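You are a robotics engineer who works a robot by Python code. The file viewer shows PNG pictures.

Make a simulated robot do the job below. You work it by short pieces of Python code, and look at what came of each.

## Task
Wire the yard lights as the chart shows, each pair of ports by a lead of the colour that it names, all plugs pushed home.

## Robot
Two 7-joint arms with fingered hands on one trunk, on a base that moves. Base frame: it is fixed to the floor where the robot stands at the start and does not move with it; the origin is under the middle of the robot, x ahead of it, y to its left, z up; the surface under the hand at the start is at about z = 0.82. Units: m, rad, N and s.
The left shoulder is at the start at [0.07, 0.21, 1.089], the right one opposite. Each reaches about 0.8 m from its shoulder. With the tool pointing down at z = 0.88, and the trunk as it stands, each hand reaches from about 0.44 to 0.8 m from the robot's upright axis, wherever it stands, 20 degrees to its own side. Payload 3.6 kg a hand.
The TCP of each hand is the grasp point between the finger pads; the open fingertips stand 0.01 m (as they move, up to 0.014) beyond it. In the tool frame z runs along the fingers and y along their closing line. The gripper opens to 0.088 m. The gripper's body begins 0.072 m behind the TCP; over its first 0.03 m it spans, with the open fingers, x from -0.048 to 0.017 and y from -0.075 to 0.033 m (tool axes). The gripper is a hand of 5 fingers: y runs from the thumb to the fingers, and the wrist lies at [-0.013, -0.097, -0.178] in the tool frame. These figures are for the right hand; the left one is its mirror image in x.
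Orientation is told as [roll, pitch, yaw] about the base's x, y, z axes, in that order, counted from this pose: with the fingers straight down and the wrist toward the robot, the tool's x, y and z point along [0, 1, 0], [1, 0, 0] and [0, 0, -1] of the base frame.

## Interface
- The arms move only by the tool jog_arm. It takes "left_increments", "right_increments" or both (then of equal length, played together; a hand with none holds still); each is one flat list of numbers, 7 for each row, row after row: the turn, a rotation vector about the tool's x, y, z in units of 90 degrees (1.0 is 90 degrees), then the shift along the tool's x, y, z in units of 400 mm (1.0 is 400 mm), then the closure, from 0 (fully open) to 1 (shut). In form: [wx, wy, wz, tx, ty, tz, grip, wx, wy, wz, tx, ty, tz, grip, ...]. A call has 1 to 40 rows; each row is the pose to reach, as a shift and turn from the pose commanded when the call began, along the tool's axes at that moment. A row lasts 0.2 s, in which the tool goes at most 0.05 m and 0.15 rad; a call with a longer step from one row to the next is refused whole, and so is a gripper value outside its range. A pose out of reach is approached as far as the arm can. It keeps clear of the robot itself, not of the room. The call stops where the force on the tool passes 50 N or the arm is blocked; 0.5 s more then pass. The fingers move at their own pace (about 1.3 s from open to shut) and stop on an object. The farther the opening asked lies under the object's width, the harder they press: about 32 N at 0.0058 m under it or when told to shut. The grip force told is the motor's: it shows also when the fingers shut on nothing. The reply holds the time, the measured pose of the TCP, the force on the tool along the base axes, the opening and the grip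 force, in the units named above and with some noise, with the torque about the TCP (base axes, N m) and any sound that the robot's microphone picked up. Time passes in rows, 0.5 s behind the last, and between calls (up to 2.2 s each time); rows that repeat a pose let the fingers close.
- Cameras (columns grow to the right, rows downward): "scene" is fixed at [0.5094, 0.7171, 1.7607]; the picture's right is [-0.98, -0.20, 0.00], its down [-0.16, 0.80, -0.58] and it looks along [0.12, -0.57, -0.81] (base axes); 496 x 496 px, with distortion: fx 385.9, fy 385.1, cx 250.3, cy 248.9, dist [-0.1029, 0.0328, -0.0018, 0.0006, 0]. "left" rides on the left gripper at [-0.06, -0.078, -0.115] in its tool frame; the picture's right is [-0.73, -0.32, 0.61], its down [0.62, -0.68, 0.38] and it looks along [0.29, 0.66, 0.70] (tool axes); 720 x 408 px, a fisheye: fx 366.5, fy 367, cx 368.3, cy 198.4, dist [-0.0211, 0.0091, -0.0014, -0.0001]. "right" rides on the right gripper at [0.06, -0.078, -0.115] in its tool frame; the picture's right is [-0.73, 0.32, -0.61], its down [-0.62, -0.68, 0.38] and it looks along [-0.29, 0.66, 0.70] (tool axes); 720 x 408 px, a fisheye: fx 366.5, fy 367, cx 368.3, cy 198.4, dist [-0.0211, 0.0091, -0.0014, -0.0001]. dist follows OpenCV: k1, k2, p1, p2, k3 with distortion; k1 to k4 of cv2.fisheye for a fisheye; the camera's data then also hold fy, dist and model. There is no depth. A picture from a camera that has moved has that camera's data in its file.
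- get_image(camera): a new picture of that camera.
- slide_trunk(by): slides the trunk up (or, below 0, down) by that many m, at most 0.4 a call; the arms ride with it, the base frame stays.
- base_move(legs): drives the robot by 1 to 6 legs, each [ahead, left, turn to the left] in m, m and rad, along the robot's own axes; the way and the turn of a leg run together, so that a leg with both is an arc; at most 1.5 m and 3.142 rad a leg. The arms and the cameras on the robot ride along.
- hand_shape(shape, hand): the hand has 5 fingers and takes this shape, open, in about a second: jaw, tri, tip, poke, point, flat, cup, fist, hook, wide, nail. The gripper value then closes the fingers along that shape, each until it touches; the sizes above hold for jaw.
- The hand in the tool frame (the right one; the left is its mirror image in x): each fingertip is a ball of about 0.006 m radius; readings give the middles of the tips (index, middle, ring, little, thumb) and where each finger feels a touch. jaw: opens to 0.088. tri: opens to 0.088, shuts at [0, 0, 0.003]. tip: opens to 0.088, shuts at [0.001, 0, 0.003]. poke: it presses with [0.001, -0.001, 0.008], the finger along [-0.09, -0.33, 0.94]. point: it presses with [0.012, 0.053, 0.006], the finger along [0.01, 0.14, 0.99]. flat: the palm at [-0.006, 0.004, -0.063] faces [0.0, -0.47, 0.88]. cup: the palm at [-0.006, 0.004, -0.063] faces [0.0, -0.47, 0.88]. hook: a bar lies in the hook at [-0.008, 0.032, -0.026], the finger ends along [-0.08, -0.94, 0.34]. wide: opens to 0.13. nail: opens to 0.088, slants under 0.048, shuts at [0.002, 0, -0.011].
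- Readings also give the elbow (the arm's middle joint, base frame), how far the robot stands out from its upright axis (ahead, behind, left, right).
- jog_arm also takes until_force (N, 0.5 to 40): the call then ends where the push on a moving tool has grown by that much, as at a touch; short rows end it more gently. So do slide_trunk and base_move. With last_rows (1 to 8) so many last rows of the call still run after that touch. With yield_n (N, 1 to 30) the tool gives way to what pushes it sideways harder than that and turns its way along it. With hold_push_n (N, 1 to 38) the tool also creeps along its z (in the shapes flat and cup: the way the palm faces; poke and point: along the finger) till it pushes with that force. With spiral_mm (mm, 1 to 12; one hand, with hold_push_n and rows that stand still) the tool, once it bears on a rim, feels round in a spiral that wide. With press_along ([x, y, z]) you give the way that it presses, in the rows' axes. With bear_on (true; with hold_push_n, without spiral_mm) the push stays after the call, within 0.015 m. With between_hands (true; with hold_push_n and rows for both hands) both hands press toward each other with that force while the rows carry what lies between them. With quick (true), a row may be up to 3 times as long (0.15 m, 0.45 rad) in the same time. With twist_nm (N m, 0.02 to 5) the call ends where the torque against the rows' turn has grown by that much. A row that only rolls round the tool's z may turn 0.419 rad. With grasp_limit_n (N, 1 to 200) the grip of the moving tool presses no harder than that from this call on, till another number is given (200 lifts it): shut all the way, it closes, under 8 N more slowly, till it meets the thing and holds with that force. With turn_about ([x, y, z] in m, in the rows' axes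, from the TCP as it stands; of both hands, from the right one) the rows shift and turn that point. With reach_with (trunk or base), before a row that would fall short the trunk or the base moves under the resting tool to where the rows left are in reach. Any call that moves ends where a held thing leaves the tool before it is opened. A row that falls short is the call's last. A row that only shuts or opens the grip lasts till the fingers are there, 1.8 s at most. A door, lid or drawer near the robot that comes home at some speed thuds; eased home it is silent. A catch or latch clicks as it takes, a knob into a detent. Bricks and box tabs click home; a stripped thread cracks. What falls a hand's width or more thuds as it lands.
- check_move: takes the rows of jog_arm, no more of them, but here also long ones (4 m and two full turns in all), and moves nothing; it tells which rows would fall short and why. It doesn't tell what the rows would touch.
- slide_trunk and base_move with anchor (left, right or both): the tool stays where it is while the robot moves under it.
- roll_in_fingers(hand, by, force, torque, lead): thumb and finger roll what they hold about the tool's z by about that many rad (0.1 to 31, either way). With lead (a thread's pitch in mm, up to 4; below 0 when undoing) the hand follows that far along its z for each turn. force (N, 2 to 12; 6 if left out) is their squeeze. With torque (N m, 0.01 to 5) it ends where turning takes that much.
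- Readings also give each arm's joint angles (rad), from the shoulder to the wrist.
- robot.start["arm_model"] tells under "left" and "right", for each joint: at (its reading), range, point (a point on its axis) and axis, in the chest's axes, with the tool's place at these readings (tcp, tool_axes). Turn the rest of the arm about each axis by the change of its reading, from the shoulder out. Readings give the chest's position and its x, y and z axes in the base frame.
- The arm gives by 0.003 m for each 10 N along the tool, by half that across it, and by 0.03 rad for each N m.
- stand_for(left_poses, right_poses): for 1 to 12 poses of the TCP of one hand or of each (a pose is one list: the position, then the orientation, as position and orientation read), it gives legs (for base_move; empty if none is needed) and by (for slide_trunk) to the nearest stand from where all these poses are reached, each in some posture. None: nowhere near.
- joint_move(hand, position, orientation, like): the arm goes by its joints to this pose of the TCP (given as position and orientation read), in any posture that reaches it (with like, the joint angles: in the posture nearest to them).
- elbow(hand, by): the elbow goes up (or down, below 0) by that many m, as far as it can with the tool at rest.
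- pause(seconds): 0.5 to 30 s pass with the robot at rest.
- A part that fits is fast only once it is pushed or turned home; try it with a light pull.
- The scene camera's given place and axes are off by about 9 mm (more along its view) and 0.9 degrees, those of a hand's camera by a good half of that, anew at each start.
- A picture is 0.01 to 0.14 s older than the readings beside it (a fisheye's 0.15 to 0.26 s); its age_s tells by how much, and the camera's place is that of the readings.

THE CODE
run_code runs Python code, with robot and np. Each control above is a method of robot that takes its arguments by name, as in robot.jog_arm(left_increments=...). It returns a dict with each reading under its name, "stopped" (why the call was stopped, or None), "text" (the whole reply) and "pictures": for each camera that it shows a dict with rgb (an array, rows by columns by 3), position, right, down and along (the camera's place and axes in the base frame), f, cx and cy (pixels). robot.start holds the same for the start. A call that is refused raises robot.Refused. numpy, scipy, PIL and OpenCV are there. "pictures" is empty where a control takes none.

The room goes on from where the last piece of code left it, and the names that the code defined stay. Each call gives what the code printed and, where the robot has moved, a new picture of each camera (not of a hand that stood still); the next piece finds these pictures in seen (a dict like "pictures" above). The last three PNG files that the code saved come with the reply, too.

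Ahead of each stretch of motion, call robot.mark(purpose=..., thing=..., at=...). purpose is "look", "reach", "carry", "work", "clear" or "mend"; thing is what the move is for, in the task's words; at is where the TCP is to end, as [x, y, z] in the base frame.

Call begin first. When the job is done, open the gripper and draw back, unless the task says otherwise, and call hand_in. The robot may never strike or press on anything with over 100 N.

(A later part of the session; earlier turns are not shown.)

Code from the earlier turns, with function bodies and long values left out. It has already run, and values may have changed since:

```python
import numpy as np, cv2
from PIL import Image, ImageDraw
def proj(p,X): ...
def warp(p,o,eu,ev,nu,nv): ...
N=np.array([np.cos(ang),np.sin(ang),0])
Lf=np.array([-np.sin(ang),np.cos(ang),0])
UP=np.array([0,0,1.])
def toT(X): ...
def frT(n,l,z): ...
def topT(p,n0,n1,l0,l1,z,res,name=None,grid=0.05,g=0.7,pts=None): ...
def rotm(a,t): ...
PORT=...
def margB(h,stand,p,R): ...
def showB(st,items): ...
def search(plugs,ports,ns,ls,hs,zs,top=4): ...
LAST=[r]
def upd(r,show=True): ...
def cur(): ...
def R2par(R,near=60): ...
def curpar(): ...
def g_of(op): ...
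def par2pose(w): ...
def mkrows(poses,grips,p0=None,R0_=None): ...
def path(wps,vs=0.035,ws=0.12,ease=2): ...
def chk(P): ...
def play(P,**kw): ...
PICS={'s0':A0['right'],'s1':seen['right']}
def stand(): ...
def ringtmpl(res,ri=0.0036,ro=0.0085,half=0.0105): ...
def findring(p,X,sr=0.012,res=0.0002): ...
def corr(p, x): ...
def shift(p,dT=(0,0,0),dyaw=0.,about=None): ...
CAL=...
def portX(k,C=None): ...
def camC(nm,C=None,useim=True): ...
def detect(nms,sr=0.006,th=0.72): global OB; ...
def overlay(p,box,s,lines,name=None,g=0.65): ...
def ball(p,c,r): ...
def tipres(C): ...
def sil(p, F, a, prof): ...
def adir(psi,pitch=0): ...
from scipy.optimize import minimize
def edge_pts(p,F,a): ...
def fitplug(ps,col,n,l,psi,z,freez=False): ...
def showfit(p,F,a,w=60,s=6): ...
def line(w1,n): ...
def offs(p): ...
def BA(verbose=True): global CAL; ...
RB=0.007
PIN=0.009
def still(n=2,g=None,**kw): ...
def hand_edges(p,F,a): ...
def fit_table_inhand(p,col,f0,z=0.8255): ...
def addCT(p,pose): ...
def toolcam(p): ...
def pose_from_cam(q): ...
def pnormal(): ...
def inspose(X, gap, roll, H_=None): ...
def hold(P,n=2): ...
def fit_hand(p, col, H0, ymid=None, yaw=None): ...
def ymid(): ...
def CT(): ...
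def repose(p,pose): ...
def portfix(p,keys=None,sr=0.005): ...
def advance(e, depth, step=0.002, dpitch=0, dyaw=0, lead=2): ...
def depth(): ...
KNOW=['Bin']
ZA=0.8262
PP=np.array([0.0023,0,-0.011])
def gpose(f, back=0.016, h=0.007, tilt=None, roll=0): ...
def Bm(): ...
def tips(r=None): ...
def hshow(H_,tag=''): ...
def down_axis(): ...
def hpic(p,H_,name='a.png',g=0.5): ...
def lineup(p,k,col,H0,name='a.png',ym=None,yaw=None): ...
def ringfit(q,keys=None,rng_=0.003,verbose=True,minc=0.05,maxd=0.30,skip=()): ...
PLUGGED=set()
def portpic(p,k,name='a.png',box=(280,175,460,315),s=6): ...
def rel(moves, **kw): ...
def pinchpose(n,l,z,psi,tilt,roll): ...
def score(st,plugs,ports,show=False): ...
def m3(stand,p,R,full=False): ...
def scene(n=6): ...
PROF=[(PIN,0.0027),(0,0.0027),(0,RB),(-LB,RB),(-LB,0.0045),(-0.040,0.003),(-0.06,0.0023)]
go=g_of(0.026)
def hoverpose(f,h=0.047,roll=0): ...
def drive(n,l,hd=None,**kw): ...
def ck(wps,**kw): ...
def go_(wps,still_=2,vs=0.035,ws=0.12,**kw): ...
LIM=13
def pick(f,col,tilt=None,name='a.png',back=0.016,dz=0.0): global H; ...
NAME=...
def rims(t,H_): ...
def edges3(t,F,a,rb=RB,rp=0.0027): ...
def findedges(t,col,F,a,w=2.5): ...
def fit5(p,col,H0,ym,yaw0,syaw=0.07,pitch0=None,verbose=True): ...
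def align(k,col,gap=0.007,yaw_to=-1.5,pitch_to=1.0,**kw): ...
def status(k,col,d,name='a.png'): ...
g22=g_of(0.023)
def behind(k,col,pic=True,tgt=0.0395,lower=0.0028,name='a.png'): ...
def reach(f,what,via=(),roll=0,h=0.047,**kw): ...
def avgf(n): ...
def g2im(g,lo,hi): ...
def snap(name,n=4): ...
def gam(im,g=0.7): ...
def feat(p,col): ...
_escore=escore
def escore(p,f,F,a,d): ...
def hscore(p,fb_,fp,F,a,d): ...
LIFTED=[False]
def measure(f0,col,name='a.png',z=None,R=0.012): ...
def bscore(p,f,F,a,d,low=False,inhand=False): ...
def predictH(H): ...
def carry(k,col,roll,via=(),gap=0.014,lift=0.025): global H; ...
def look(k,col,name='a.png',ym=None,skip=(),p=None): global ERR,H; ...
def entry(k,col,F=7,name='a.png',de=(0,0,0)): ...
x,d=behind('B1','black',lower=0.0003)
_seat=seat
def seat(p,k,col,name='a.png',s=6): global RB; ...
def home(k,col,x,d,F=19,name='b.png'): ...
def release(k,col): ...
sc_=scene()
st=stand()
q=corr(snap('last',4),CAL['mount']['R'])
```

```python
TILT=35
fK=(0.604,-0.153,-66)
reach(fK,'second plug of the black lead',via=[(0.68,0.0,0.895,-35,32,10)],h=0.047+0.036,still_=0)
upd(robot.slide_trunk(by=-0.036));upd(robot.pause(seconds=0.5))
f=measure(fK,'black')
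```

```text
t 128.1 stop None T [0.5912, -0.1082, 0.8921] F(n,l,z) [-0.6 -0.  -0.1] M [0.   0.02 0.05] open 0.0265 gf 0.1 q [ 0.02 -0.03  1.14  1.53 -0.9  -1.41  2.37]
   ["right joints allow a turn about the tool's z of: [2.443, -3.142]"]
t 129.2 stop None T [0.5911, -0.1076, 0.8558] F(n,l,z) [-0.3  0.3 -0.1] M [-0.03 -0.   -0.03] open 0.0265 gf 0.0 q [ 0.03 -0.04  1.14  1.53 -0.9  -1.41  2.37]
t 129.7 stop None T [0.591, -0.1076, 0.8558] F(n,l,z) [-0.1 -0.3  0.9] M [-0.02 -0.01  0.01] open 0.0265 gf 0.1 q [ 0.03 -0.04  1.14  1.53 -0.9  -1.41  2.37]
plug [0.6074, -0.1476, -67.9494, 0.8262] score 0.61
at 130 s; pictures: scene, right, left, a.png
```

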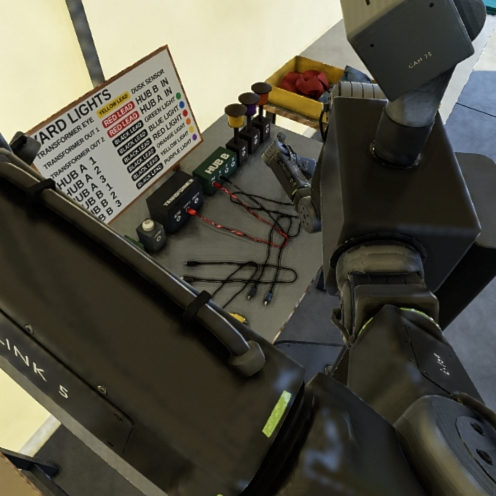

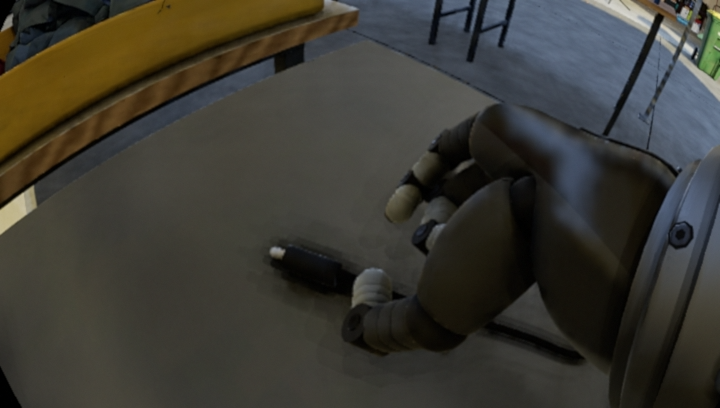

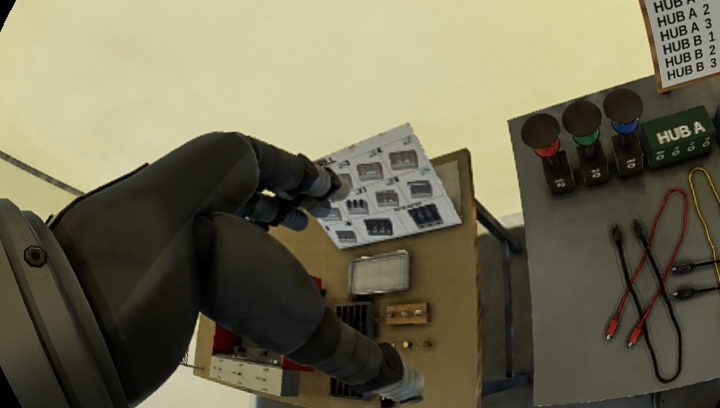

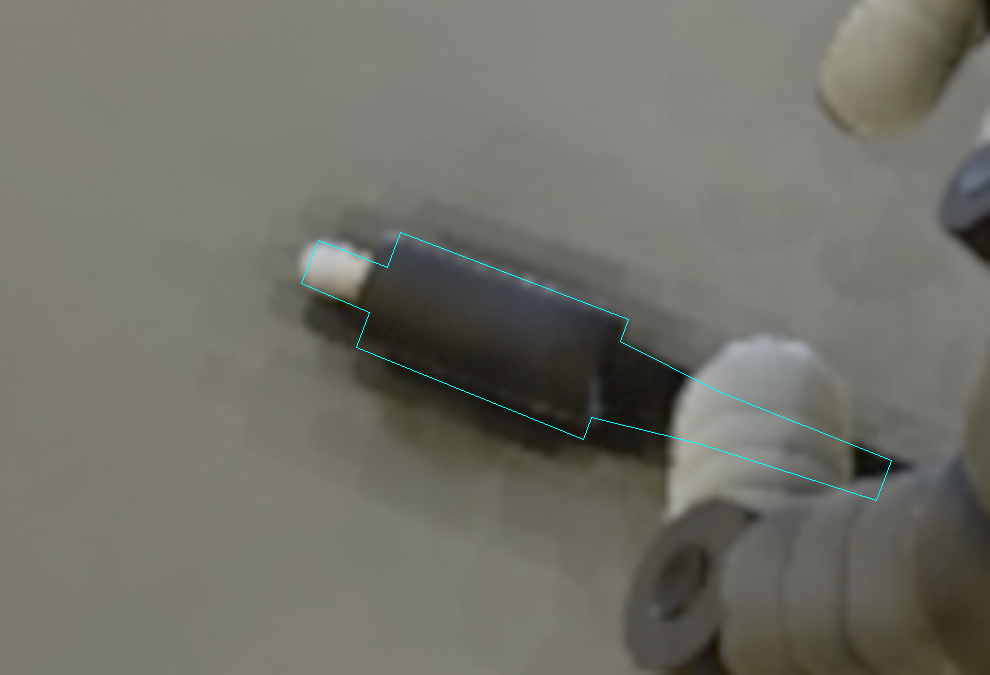

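```python
LIFTED[0]=False
H=pick(f,'black',back=0.017)
```

```text
t 131.2 stop None T [0.6008, -0.136, 0.8184] F(n,l,z) [-0.8 -0.7  1. ] M [ 0.01 -0.01 -0.03] open 0.0265 gf 0.0 q [ 0.18  0.05  1.34  1.25 -1.04 -1.21  2.41]
   ["right joints allow a turn about the tool's z of: [2.443, -6.283]"]
t 133.6 stop None T [0.5996, -0.1355, 0.8158] F(n,l,z) [-0.9 -0.7  2.3] M [0.05 0.01 0.02] open 0.0052 gf 9.2 q [ 0.18  0.06  1.34  1.25 -1.04 -1.21  2.42]
   ["right joints allow a turn about the tool's z of: [2.443, -6.283]"]
  (fwd,y,up) mm from pinch: idx [-0.   6.7 -0.5] thumb [ -1.4 -13.6   0.9] touch [[1.0, 3.4, -0.2], None, None, [-48.2, 11.0, -6.8], [0.3, -10.3, -0.3]]
  pinch height 6.5
on table front (fwd,y,up) [17.1 -4.1  0.1] at tips [ 0.  -3.4  0. ] pitch 0.2 yaw -2.2 score 0.48
at 135 s; pictures: scene, right, a.png
```

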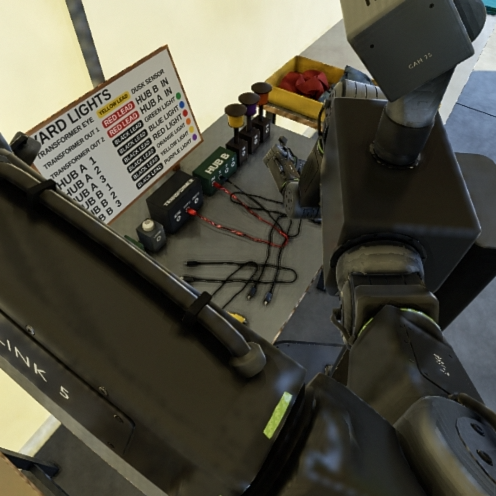

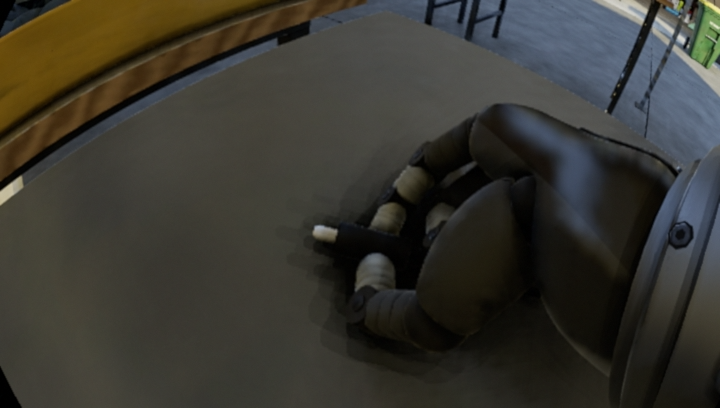

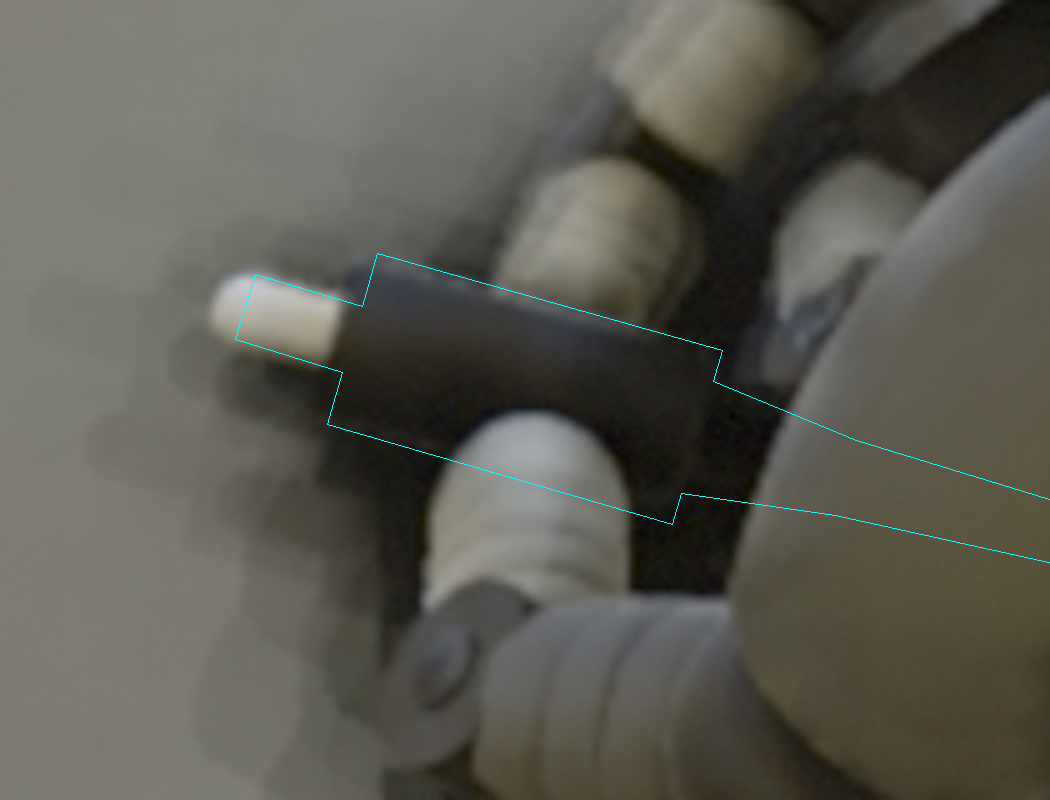

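```python
def predictH(H):
    B=Bm();F=B@(H['F']-PP);a=B@H['a'];fw=F[0];y=F[1]-a[1]/a[0]*fw;u=F[2]-a[2]/a[0]*fw
    a=np.array([1,0.5*a[1]-0.04,0.055]);a/=np.linalg.norm(a);F=np.array([0,0.5*y-0.0015,0.6*u-0.0002])+a*fw
    return {'F':PP+B.T@F,'a':B.T@a}
carry('orange','black',-8,via=[(0.68,-0.18,0.858,-32,33,-3)])
```

```text
t 139.1 stop None T [0.7705, -0.2194, 0.8561] F(n,l,z) [ 0.6  0.3 -0.2] M [-0.    0.01  0.  ] open 0.0036 gf 6.1 q [ 0.01  0.44  1.09  0.92 -0.48 -0.51  1.55]
   ["right joints allow a turn about the tool's z of: [1.047, -1.222]"]
  (fwd,y,up) mm from pinch: idx [ 2.3  6.1 -1.3] thumb [ -0.1 -14.5   0.2] touch [[1.3, 1.3, -0.4], None, None, None, [-0.0, -10.4, -0.5]]
  fit5 fwd 17.8 y -3.9 up -0.6 pitch 8.2(1.6) yaw -1.9(1.1) dr -0.72 dl -0.13 cost 17 edges 0.87
  ringfit shift (n,l,z) mm [ 1.8 -1.2  1.7] {'orange': 0.98}
  port - tip (n,l,z) mm [12.8  2.5 -3.5] axis yaw -1.4 pitch 4.7 hand [-4.  32.3 -8.3]
at 144 s; pictures: scene, right, a.png
```

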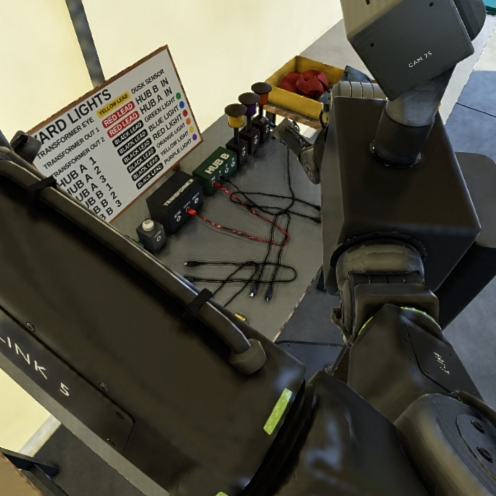

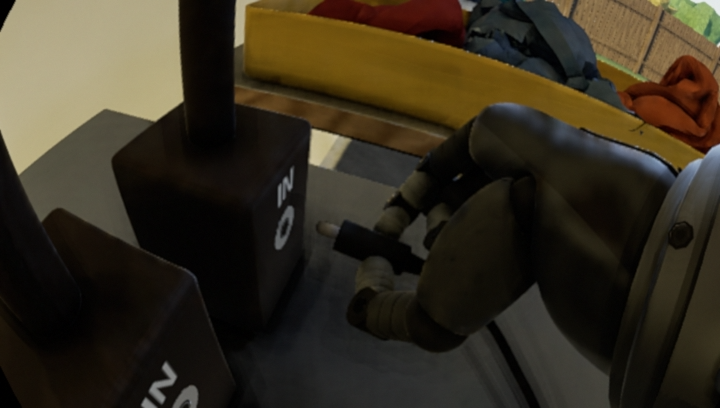

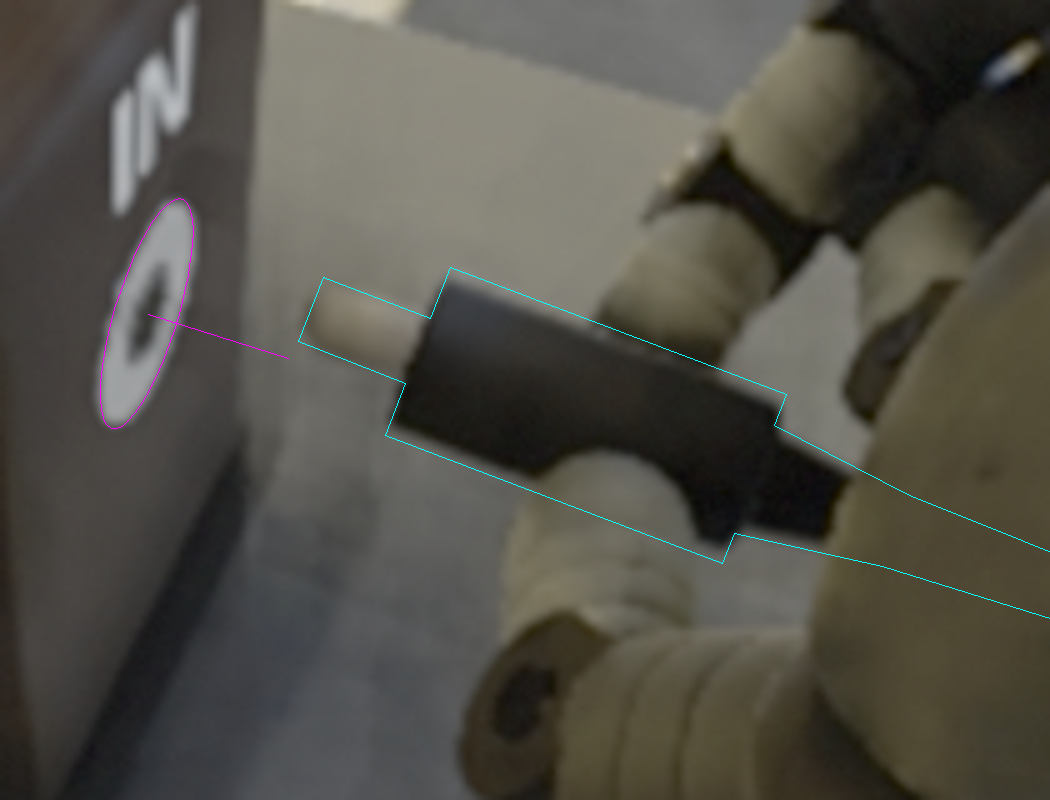

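```python
_snap=snap
def snap(name,n=4): return _snap(name,min(n,4))
align('orange','black',pitch_to=2.5)
```

```text
t 148.7 stop None T [0.7778, -0.217, 0.8526] F(n,l,z) [-0.1  0.6 -0.2] M [0.   0.02 0.02] open 0.0034 gf 5.8 q [ 0.04  0.46  1.08  0.89 -0.52 -0.54  1.55]
   ["right joints allow a turn about the tool's z of: [1.047, -1.222]"]
  (fwd,y,up) mm from pinch: idx [ 2.3  6.1 -1.3] thumb [ -0.1 -14.5   0.2] touch [[1.9, 2.4, -1.3], None, None, None, [-0.9, -9.8, 0.4]]
  fit5 fwd 18.0 y -3.4 up -1.4 pitch 13.6(0.6) yaw -2.1(0.4) dr -0.68 dl 0.06 cost 11 edges 0.77
  ringfit shift (n,l,z) mm [ 0.9 -1.3  1.5] {'orange': 0.95}
  port - tip (n,l,z) mm [ 5.8  0.1 -0.6] axis yaw -0.3 pitch 7.6 hand [-3.6 29.9 -8.7]
at 151 s; pictures: scene, right, a.png
```

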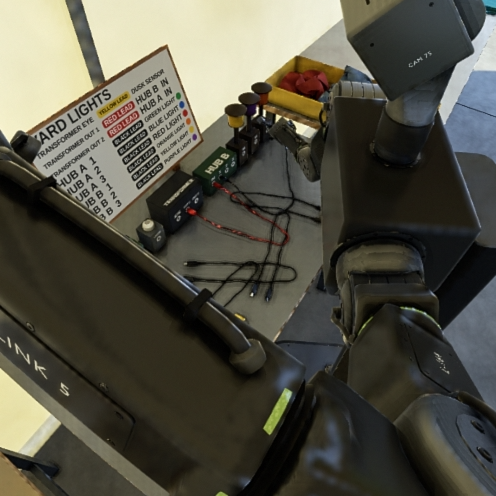

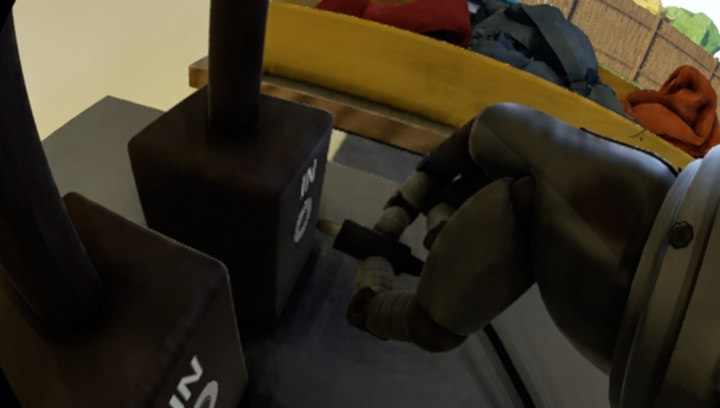

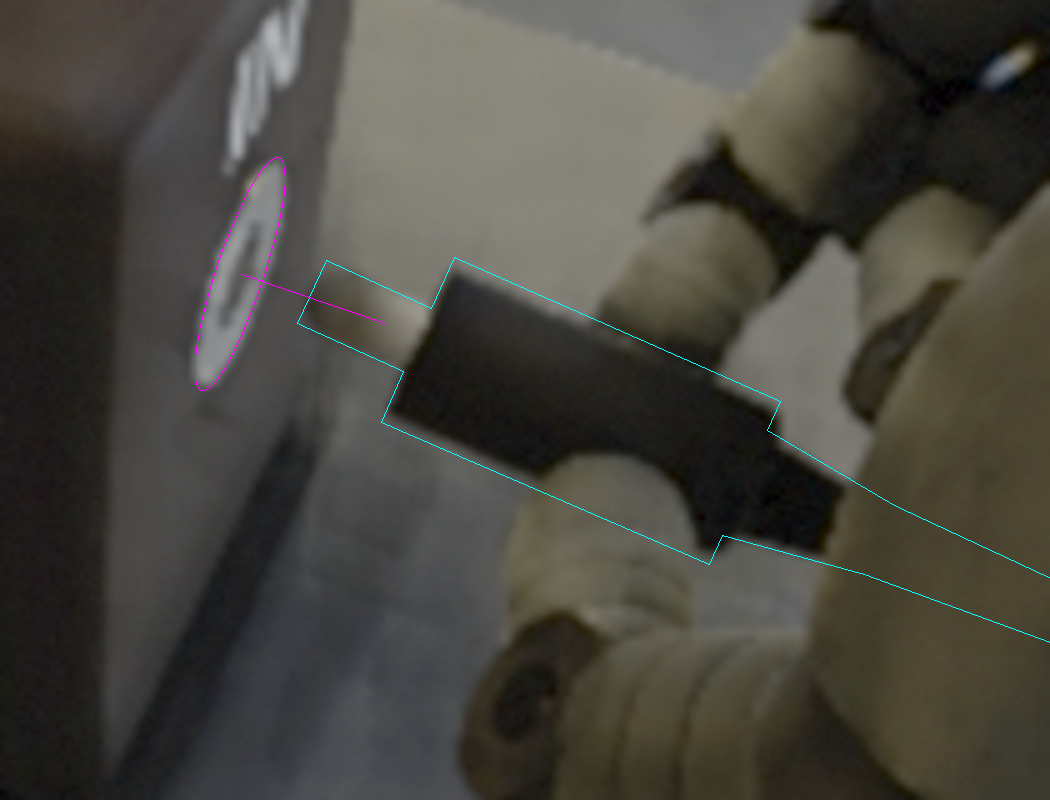

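```python
def entry(k,col,F=10,name='a.png',de=(0,0,0),dpitch=0.0,dyaw=0.0):
    e,yw,pt=ERR;e=e+np.array(de);KNOW[0]=k
    if np.hypot(e[1],e[2])>0.0045 or e[0]<0.003: raise RuntimeError('not lined up')
    robot.mark(purpose='work',thing='%s lead plug into %s'%(col,NAME[k]),at=(cur()[0]+pnormal()*(e[0]+0.009)).tolist())
    p0,R0_=cur();nn=pnormal();tip=R0_@(H['F']+PIN*H['a']);arm=(H['F']+PIN*H['a']-PP)@H['a']
    lev=np.clip(pt+dpitch,-9,9);levy=np.clip(yw+dyaw+1.5,-6,6)
    s0=-e[0];ss=np.r_[np.linspace(s0,-0.002,max(2,int(np.ceil((-0.002-s0)/0.0035)))+1)[1:],np.arange(0.0005,0.016,0.0022)];poses=[]
    for s in ss:
        u=min(1,(s-s0)/max(-0.002-s0,1e-4));v=np.clip((s-0.002)/0.005,0,1)
        Rr=rotm(UP,np.radians(dyaw)*u)@rotm(-Lf,np.radians(dpitch)*u)
        poses.append((p0+tip-Rr@tip+nn*(s-s0)+u*(e[1]*Lf+e[2]*UP)+v*arm*(np.radians(lev)*UP+np.radians(levy)*Lf),Rr@R0_))
    r=upd(robot.jog_arm(right_increments=mkrows(poses,[1.0]*len(poses)),until_force=F));tips()
    d=(cur()[0]-p0)@nn-e[0];print('  hand says pin %.1f mm in'%(d*1e3))
    p=snap('last',2);q=corr(p,CAL['mount']['R']);overlay(q,(275,170,455,310),6,[],name,0.45)
    return d
look('orange','black',name='b.png',p=snap('last',1))
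din=entry('orange','black',dpitch=-2.5,de=(0,0,-0.0003))
```

```text
fit5 fwd 17.9 y -3.4 up -1.5 pitch 12.6(1.6) yaw -0.2(1.1) dr -0.68 dl -0.07 cost 16 edges 0.81
  ringfit shift (n,l,z) mm [ 0.9 -1.3  1.5] {'orange': 0.95}
  port - tip (n,l,z) mm [ 6.   1.1 -0.1] axis yaw -2.3 pitch 6.9 hand [-3.6 29.9 -8.7]
t 157.5 stop stopped in row 9 (right hand): the force on the tool changed by as much as was asked; the commanded pose now lies on the row's line, as far along as the tool got T [0.7901, -0.2147, 0.856] F(n,l,z) [-6.3 -1.9 -0.9] M [-0.02 -0.04 -0.02] open 0.0044 gf 12.8 q [ 0.09  0.5   1.05  0.83 -0.54 -0.58  1.54]
   ["right joints allow a turn about the tool's z of: [0.698, -1.222]", "stopped in row 9 (right hand): the force on the tool changed by as much as was asked; the commanded pose now lies on the row's line, as far along as the tool got"]
  (fwd,y,up) mm from pinch: idx [ 1.2  5.9 -0.7] thumb [ -2.6 -12.5  -0.5] touch [[0.7, 4.2, 0.0], None, None, None, [-2.7, -9.8, -0.2]]
  hand says pin 6.3 mm in
at 157 s; pictures: scene, right, b.png, a.png
```

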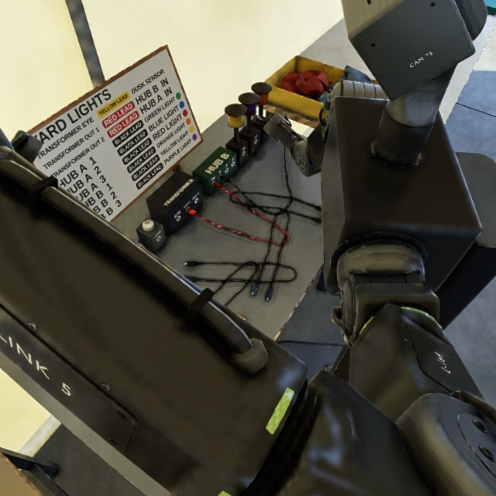

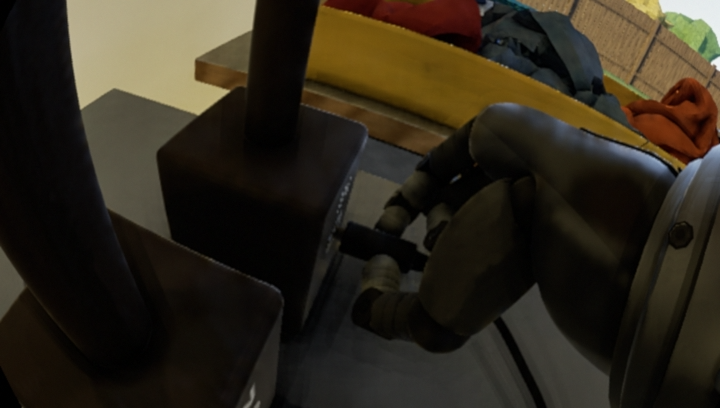

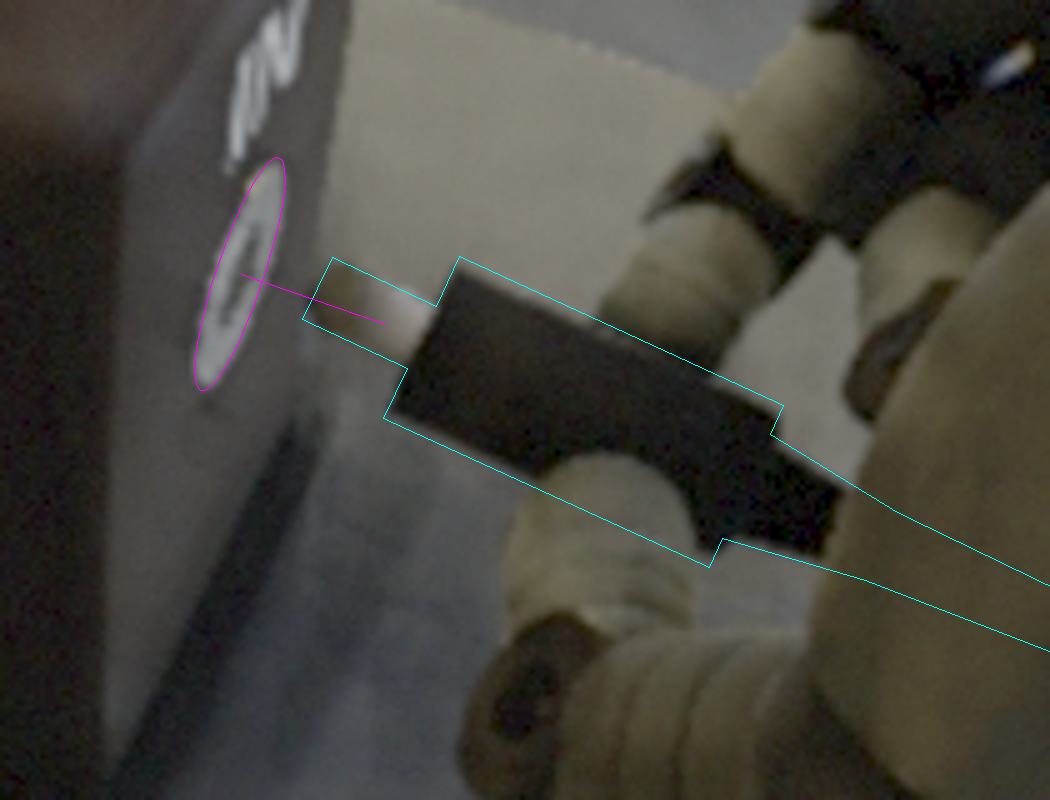

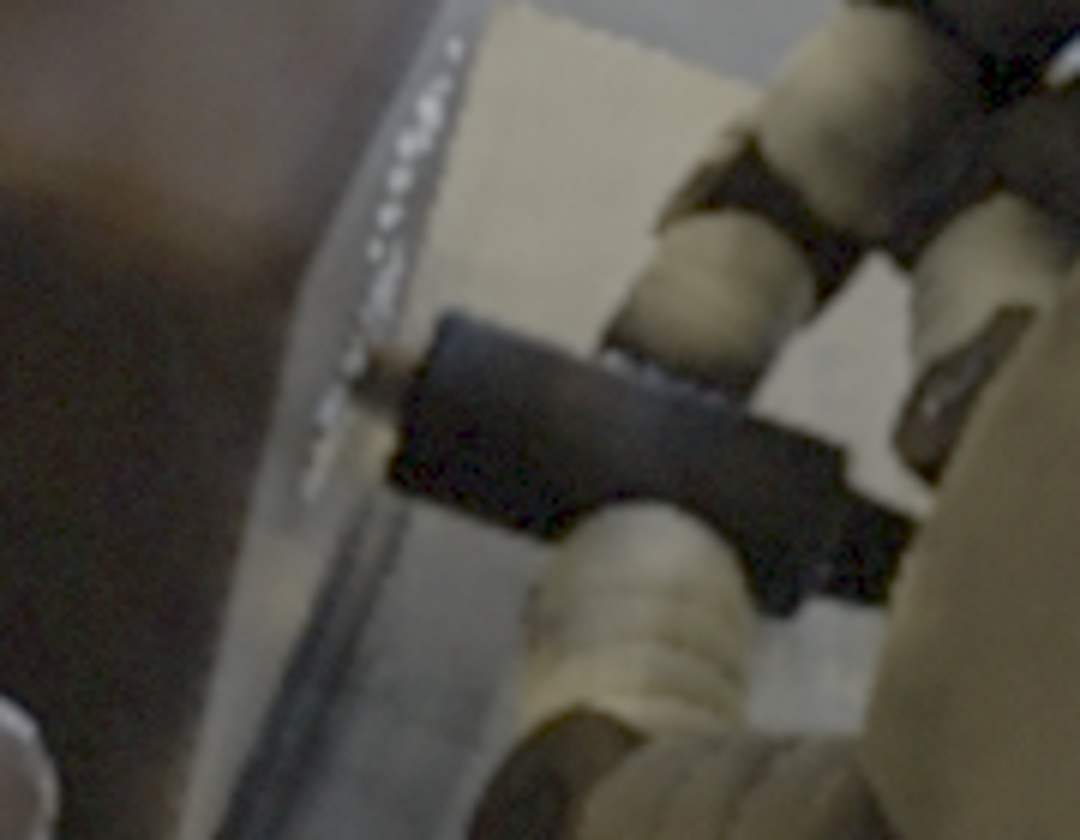

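```python
def behind(k,col,name='a.png',off=(0,0,0)):
    p0,R0_=cur();nn=pnormal();X=portX(k);Fw=toT(LAST[0]['right_wrist_force']);un=max(0,-Fw[0])*0.00055
    c=np.array([-0.039,-0.0016,-0.0016])+np.array(off)-toT(p0+R0_@PP-X);c[0]-=un;c[1]+=Fw[1]*0.0003;c[1:]=np.clip(c[1:],-0.005,0.005)
    P=[(-un,0,0,g22)]+[(-un+(c[0]+un)*u,c[1]*u,c[2]*u,g22) for u in (0.0,0.35,0.8,1,1,1)]
    rel(P);return seat(snap('last',3),k,col,name)
_ringfit=ringfit
def ringfit(q,skip=(),**kw):
    o=_ringfit(q,skip=skip,**kw)
    if not o[1] and skip:
        keep=set(PLUGGED);PLUGGED.difference_update(skip)
        try:o=_ringfit(q,**kw)
        finally:PLUGGED.update(keep)
    return o
x,d=behind('orange','black')
```

```text
t 159.3 stop None T [0.7704, -0.2191, 0.853] F(n,l,z) [-0.   0.6  0.2] M [ 0.01  0.01 -0.02] open 0.0246 gf 0.0 q [ 0.03  0.46  1.08  0.91 -0.48 -0.59  1.5 ]
   ["right joints allow a turn about the tool's z of: [1.047, -1.396]"]
  ringfit shift (n,l,z) mm [ 1.3 -0.4  0.7] {'orange': 0.84}
  seat orange gap 3.7 mm, off 0.5 mm, angle -2.6 deg, score 0.77
  pinch - port (n,l,z) mm [-39.7  -4.3  -1.4]
at 159 s; pictures: scene, right, a.png
```

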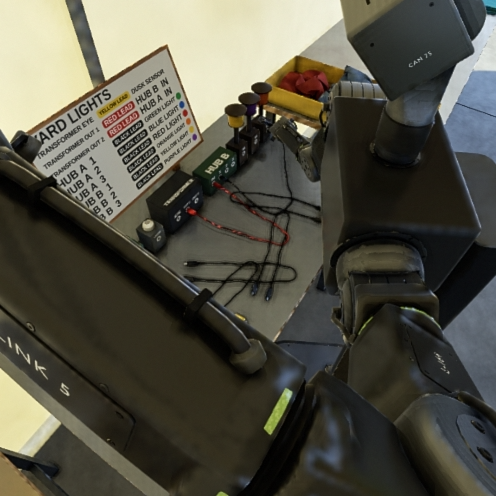

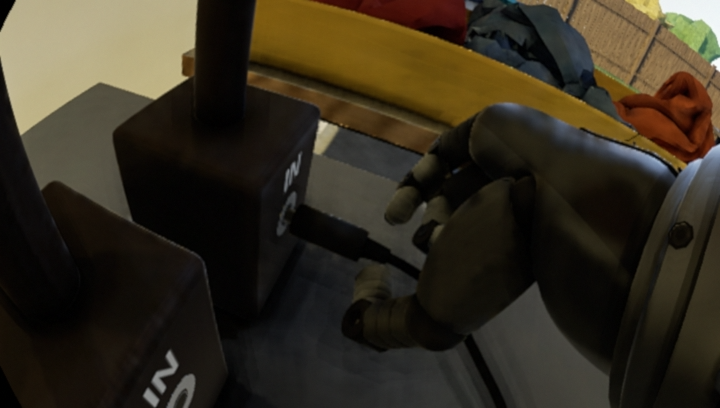

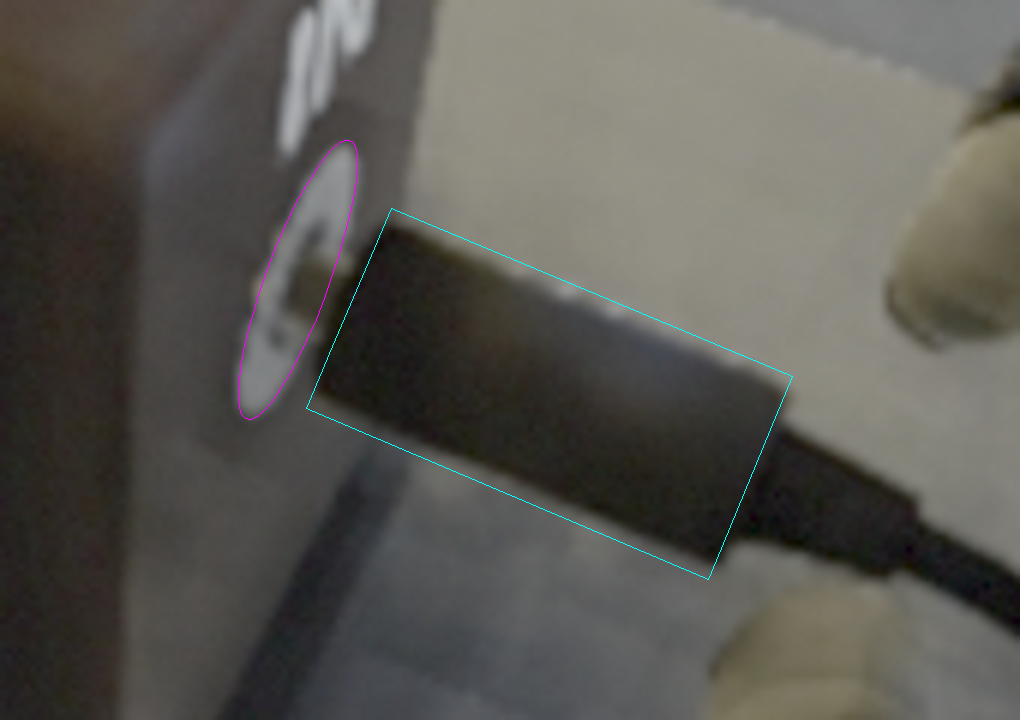

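```python
if home('orange','black',x,d): release('orange','black')
sc_=scene(3);topT(sc_,0.35,0.85,-0.3,0.6,0.823,0.0006,'a.png')
```

```text
t 161.0 stop None T [0.7714, -0.2154, 0.8541] F(n,l,z) [0.  0.2 0.4] M [ 0.04  0.01 -0.02] open 0.0022 gf 8.7 q [ 0.03  0.45  1.07  0.92 -0.48 -0.59  1.49]
   ["right joints allow a turn about the tool's z of: [1.047, -1.396]"]
  (fwd,y,up) mm from pinch: idx [2.4 3.1 1.2] thumb [-0.6 -9.4  0.7] touch [[3.0, -0.2, 2.2], None, None, None, [-1.4, -5.4, 2.0]]
t 163.5 stop stopped in row 8 (right hand): the force on the tool changed by as much as was asked; the commanded pose now lies on the row's line, as far along as the tool got T [0.7826, -0.218, 0.8487] F(n,l,z) [-9.1 -0.9 -0.4] M [ 0.02 -0.13  0.07] open 0.0 gf 11.0 q [ 0.08  0.5   1.07  0.81 -0.55 -0.55  1.54]
   ["right joints allow a turn about the tool's z of: [0.698, -1.222]", "stopped in row 8 (right hand): the force on the tool changed by as much as was asked; the commanded pose now lies on the row's line, as far along as the tool got"]
  (fwd,y,up) mm from pinch: idx [1.3 0.1 0.7] thumb [-3.3 -5.2 -0.9] touch [None, [-15.8, -0.8, 12.0], None, None, None]
  snap heard: False
  ringfit shift (n,l,z) mm [ 2.3 -1.6  1.9] {'orange': 0.75}
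  seat orange gap 3.3 mm, off -0.1 mm, angle 4.7 deg, score 0.70
  pinch - port (n,l,z) mm [-26.6  -4.4  -4.5]
at 163 s; pictures: scene, right, b.png, a.png
```

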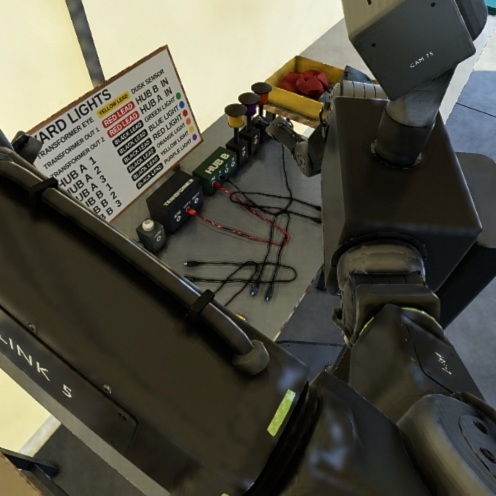

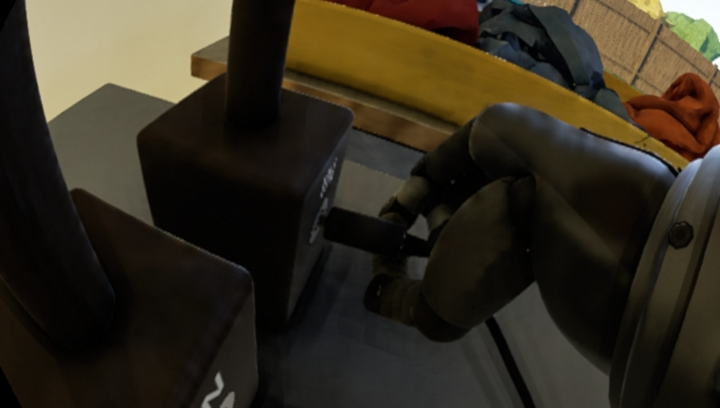

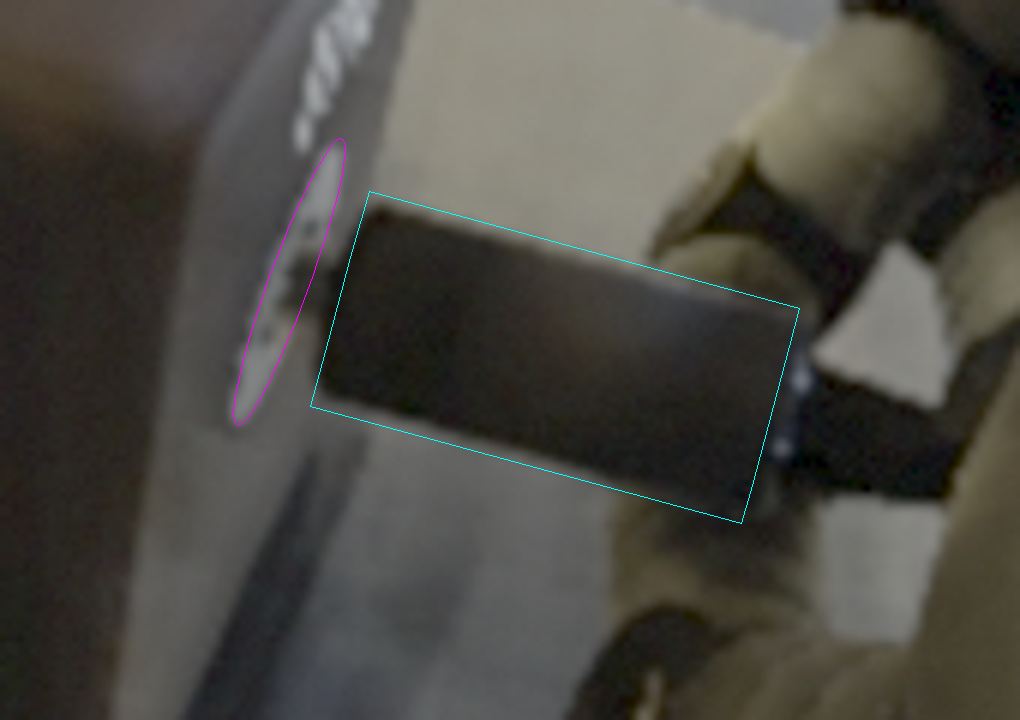

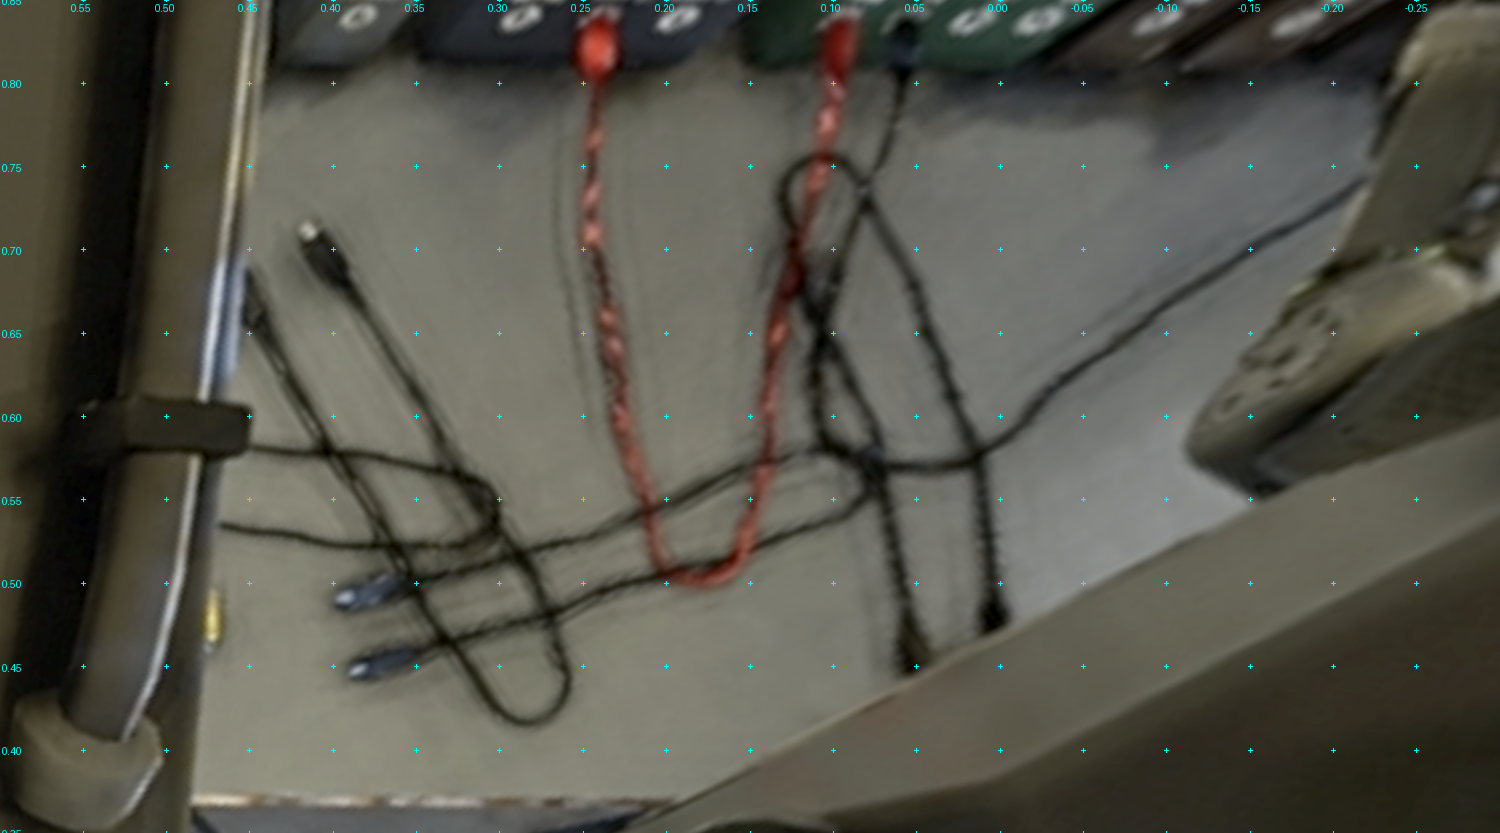

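```python
robot.mark(purpose='mend',thing='black lead plug into ORANGE LIGHT',at=frT(0.777,-0.2154,0.857).tolist())
rel([(-0.006,0,0,1.0),(-0.006,0,0,g22),(-0.012,0,0.0015,g22),(-0.017,0,0.003,g22),(-0.017,0,0.003,g22),(-0.017,0,0.003,g22)])
x,d=seat(snap('last',3),'orange','black')
r=rel([(0,0,0,1.0)]*3,grasp_limit_n=11);tips()
```

```text
t 165.3 stop None T [0.7697, -0.2165, 0.8539] F(n,l,z) [-0.1  0.3  0.5] M [-0.03  0.01 -0.02] open 0.0238 gf 0.0 q [ 0.03  0.45  1.08  0.92 -0.48 -0.59  1.49]
   ["right joints allow a turn about the tool's z of: [1.047, -1.396]"]
  ringfit shift (n,l,z) mm [ 2.4 -1.3  0.9] {'purple': 0.75}
  seat orange gap 4.6 mm, off 0.4 mm, angle -3.4 deg, score 0.74
  pinch - port (n,l,z) mm [-39.3  -2.6  -0.3]
t 167.8 stop None T [0.7697, -0.2165, 0.8543] F(n,l,z) [-2.6 -0.2 -0.4] M [0.   0.04 0.02] open 0.0 gf 11.5 q [ 0.03  0.45  1.08  0.92 -0.48 -0.59  1.49]
   ["right joints allow a turn about the tool's z of: [1.047, -1.396]"]
  (fwd,y,up) mm from pinch: idx [1.1 2.  0.8] thumb [ -0.4 -11.7   1.2] touch [[0.5, -0.5, 1.3], None, None, None, [-0.3, -7.9, -0.3]]
at 168 s; pictures: scene, right, a.png
```

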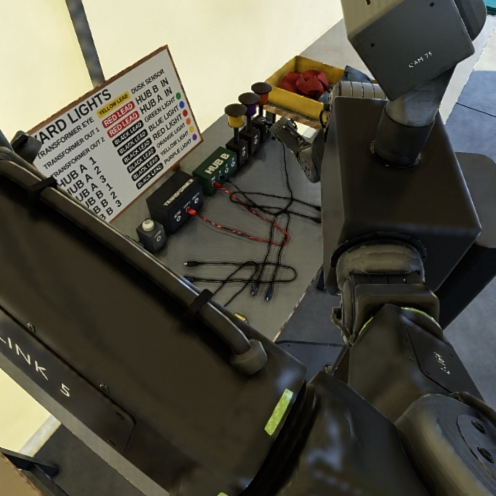

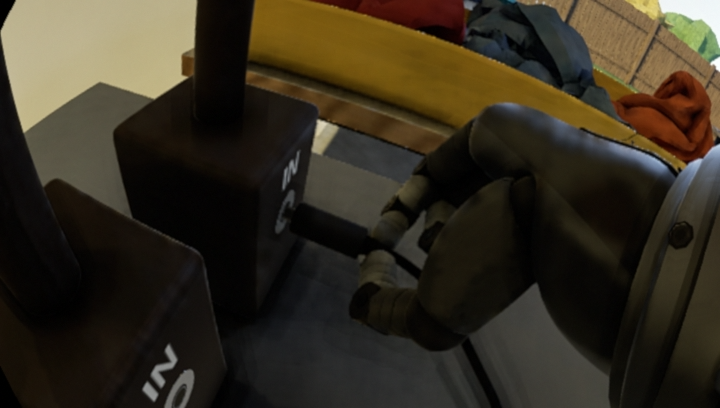

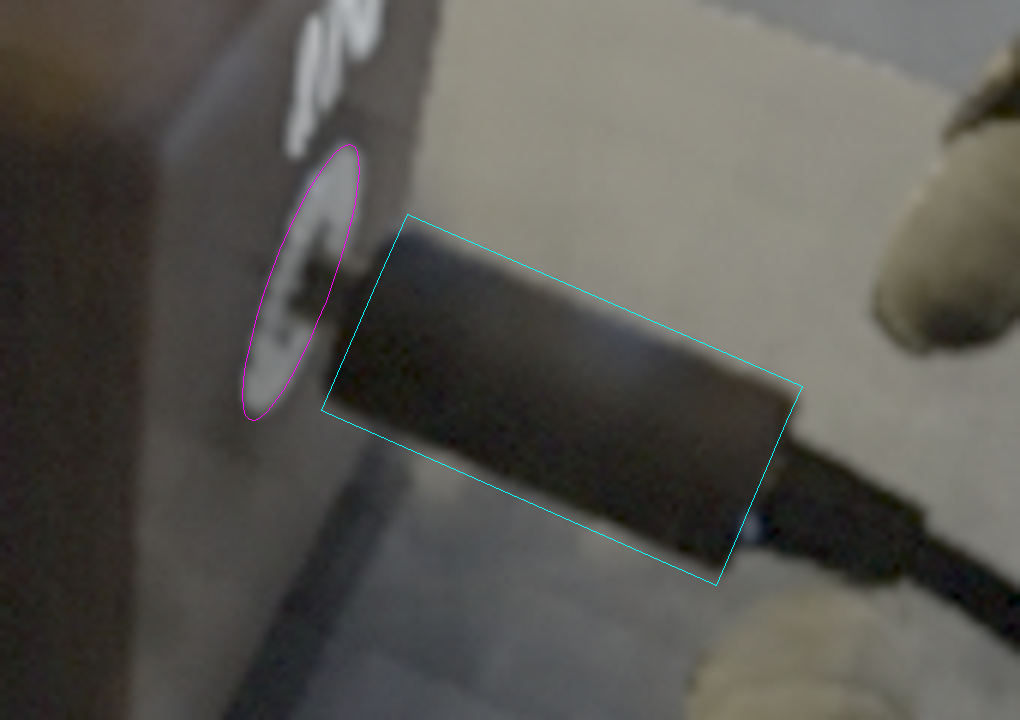

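```python
import inspect
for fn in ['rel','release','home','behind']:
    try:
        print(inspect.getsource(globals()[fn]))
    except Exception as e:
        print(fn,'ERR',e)
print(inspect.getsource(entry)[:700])
print(curpar(),TILT,LIM,go,g22)
tips()
```

```text
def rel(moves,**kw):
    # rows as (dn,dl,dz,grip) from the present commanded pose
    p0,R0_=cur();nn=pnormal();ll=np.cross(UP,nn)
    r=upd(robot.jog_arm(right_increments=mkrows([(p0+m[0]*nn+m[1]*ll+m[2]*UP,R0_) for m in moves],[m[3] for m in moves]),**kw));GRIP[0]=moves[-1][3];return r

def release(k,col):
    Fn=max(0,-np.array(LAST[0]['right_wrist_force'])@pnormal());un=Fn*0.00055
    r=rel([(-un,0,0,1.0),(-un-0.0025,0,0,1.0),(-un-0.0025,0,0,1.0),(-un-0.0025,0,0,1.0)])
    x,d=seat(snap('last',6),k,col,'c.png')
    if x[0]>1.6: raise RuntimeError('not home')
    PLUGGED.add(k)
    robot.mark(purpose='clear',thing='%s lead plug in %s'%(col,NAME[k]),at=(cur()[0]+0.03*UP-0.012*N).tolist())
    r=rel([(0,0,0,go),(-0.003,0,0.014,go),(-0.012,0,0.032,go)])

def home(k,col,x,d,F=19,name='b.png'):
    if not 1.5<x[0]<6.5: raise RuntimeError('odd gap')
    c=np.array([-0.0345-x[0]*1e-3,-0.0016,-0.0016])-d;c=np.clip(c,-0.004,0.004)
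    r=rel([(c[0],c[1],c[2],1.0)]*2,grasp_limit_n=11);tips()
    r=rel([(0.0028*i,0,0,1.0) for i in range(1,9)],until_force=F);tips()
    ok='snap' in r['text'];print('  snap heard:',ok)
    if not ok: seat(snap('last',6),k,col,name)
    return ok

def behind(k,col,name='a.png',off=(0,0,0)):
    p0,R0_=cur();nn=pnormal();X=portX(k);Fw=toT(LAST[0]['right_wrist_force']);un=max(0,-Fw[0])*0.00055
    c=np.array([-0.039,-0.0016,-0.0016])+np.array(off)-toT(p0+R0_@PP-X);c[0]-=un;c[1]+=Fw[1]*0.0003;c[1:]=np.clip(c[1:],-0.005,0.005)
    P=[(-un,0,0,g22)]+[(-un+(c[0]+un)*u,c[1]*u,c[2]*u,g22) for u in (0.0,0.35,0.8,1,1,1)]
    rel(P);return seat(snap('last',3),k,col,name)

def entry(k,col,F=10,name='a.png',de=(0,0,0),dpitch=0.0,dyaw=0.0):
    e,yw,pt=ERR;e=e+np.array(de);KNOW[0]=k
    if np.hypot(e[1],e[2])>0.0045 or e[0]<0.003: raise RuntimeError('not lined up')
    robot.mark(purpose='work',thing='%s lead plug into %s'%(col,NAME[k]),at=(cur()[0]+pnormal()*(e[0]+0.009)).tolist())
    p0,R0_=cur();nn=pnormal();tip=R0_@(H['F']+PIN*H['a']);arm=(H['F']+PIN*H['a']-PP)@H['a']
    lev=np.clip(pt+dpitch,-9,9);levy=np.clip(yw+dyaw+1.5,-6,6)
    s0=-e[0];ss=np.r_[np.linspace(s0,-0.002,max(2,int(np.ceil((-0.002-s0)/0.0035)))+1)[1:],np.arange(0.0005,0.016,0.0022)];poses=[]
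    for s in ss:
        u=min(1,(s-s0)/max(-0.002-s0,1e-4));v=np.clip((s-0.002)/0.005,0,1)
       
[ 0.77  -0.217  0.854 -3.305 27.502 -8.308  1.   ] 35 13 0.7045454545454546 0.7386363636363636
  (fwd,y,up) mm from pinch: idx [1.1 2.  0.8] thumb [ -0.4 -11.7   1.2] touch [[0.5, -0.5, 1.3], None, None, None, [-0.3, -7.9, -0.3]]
at 168 s; pictures: none, as the robot has not moved
```

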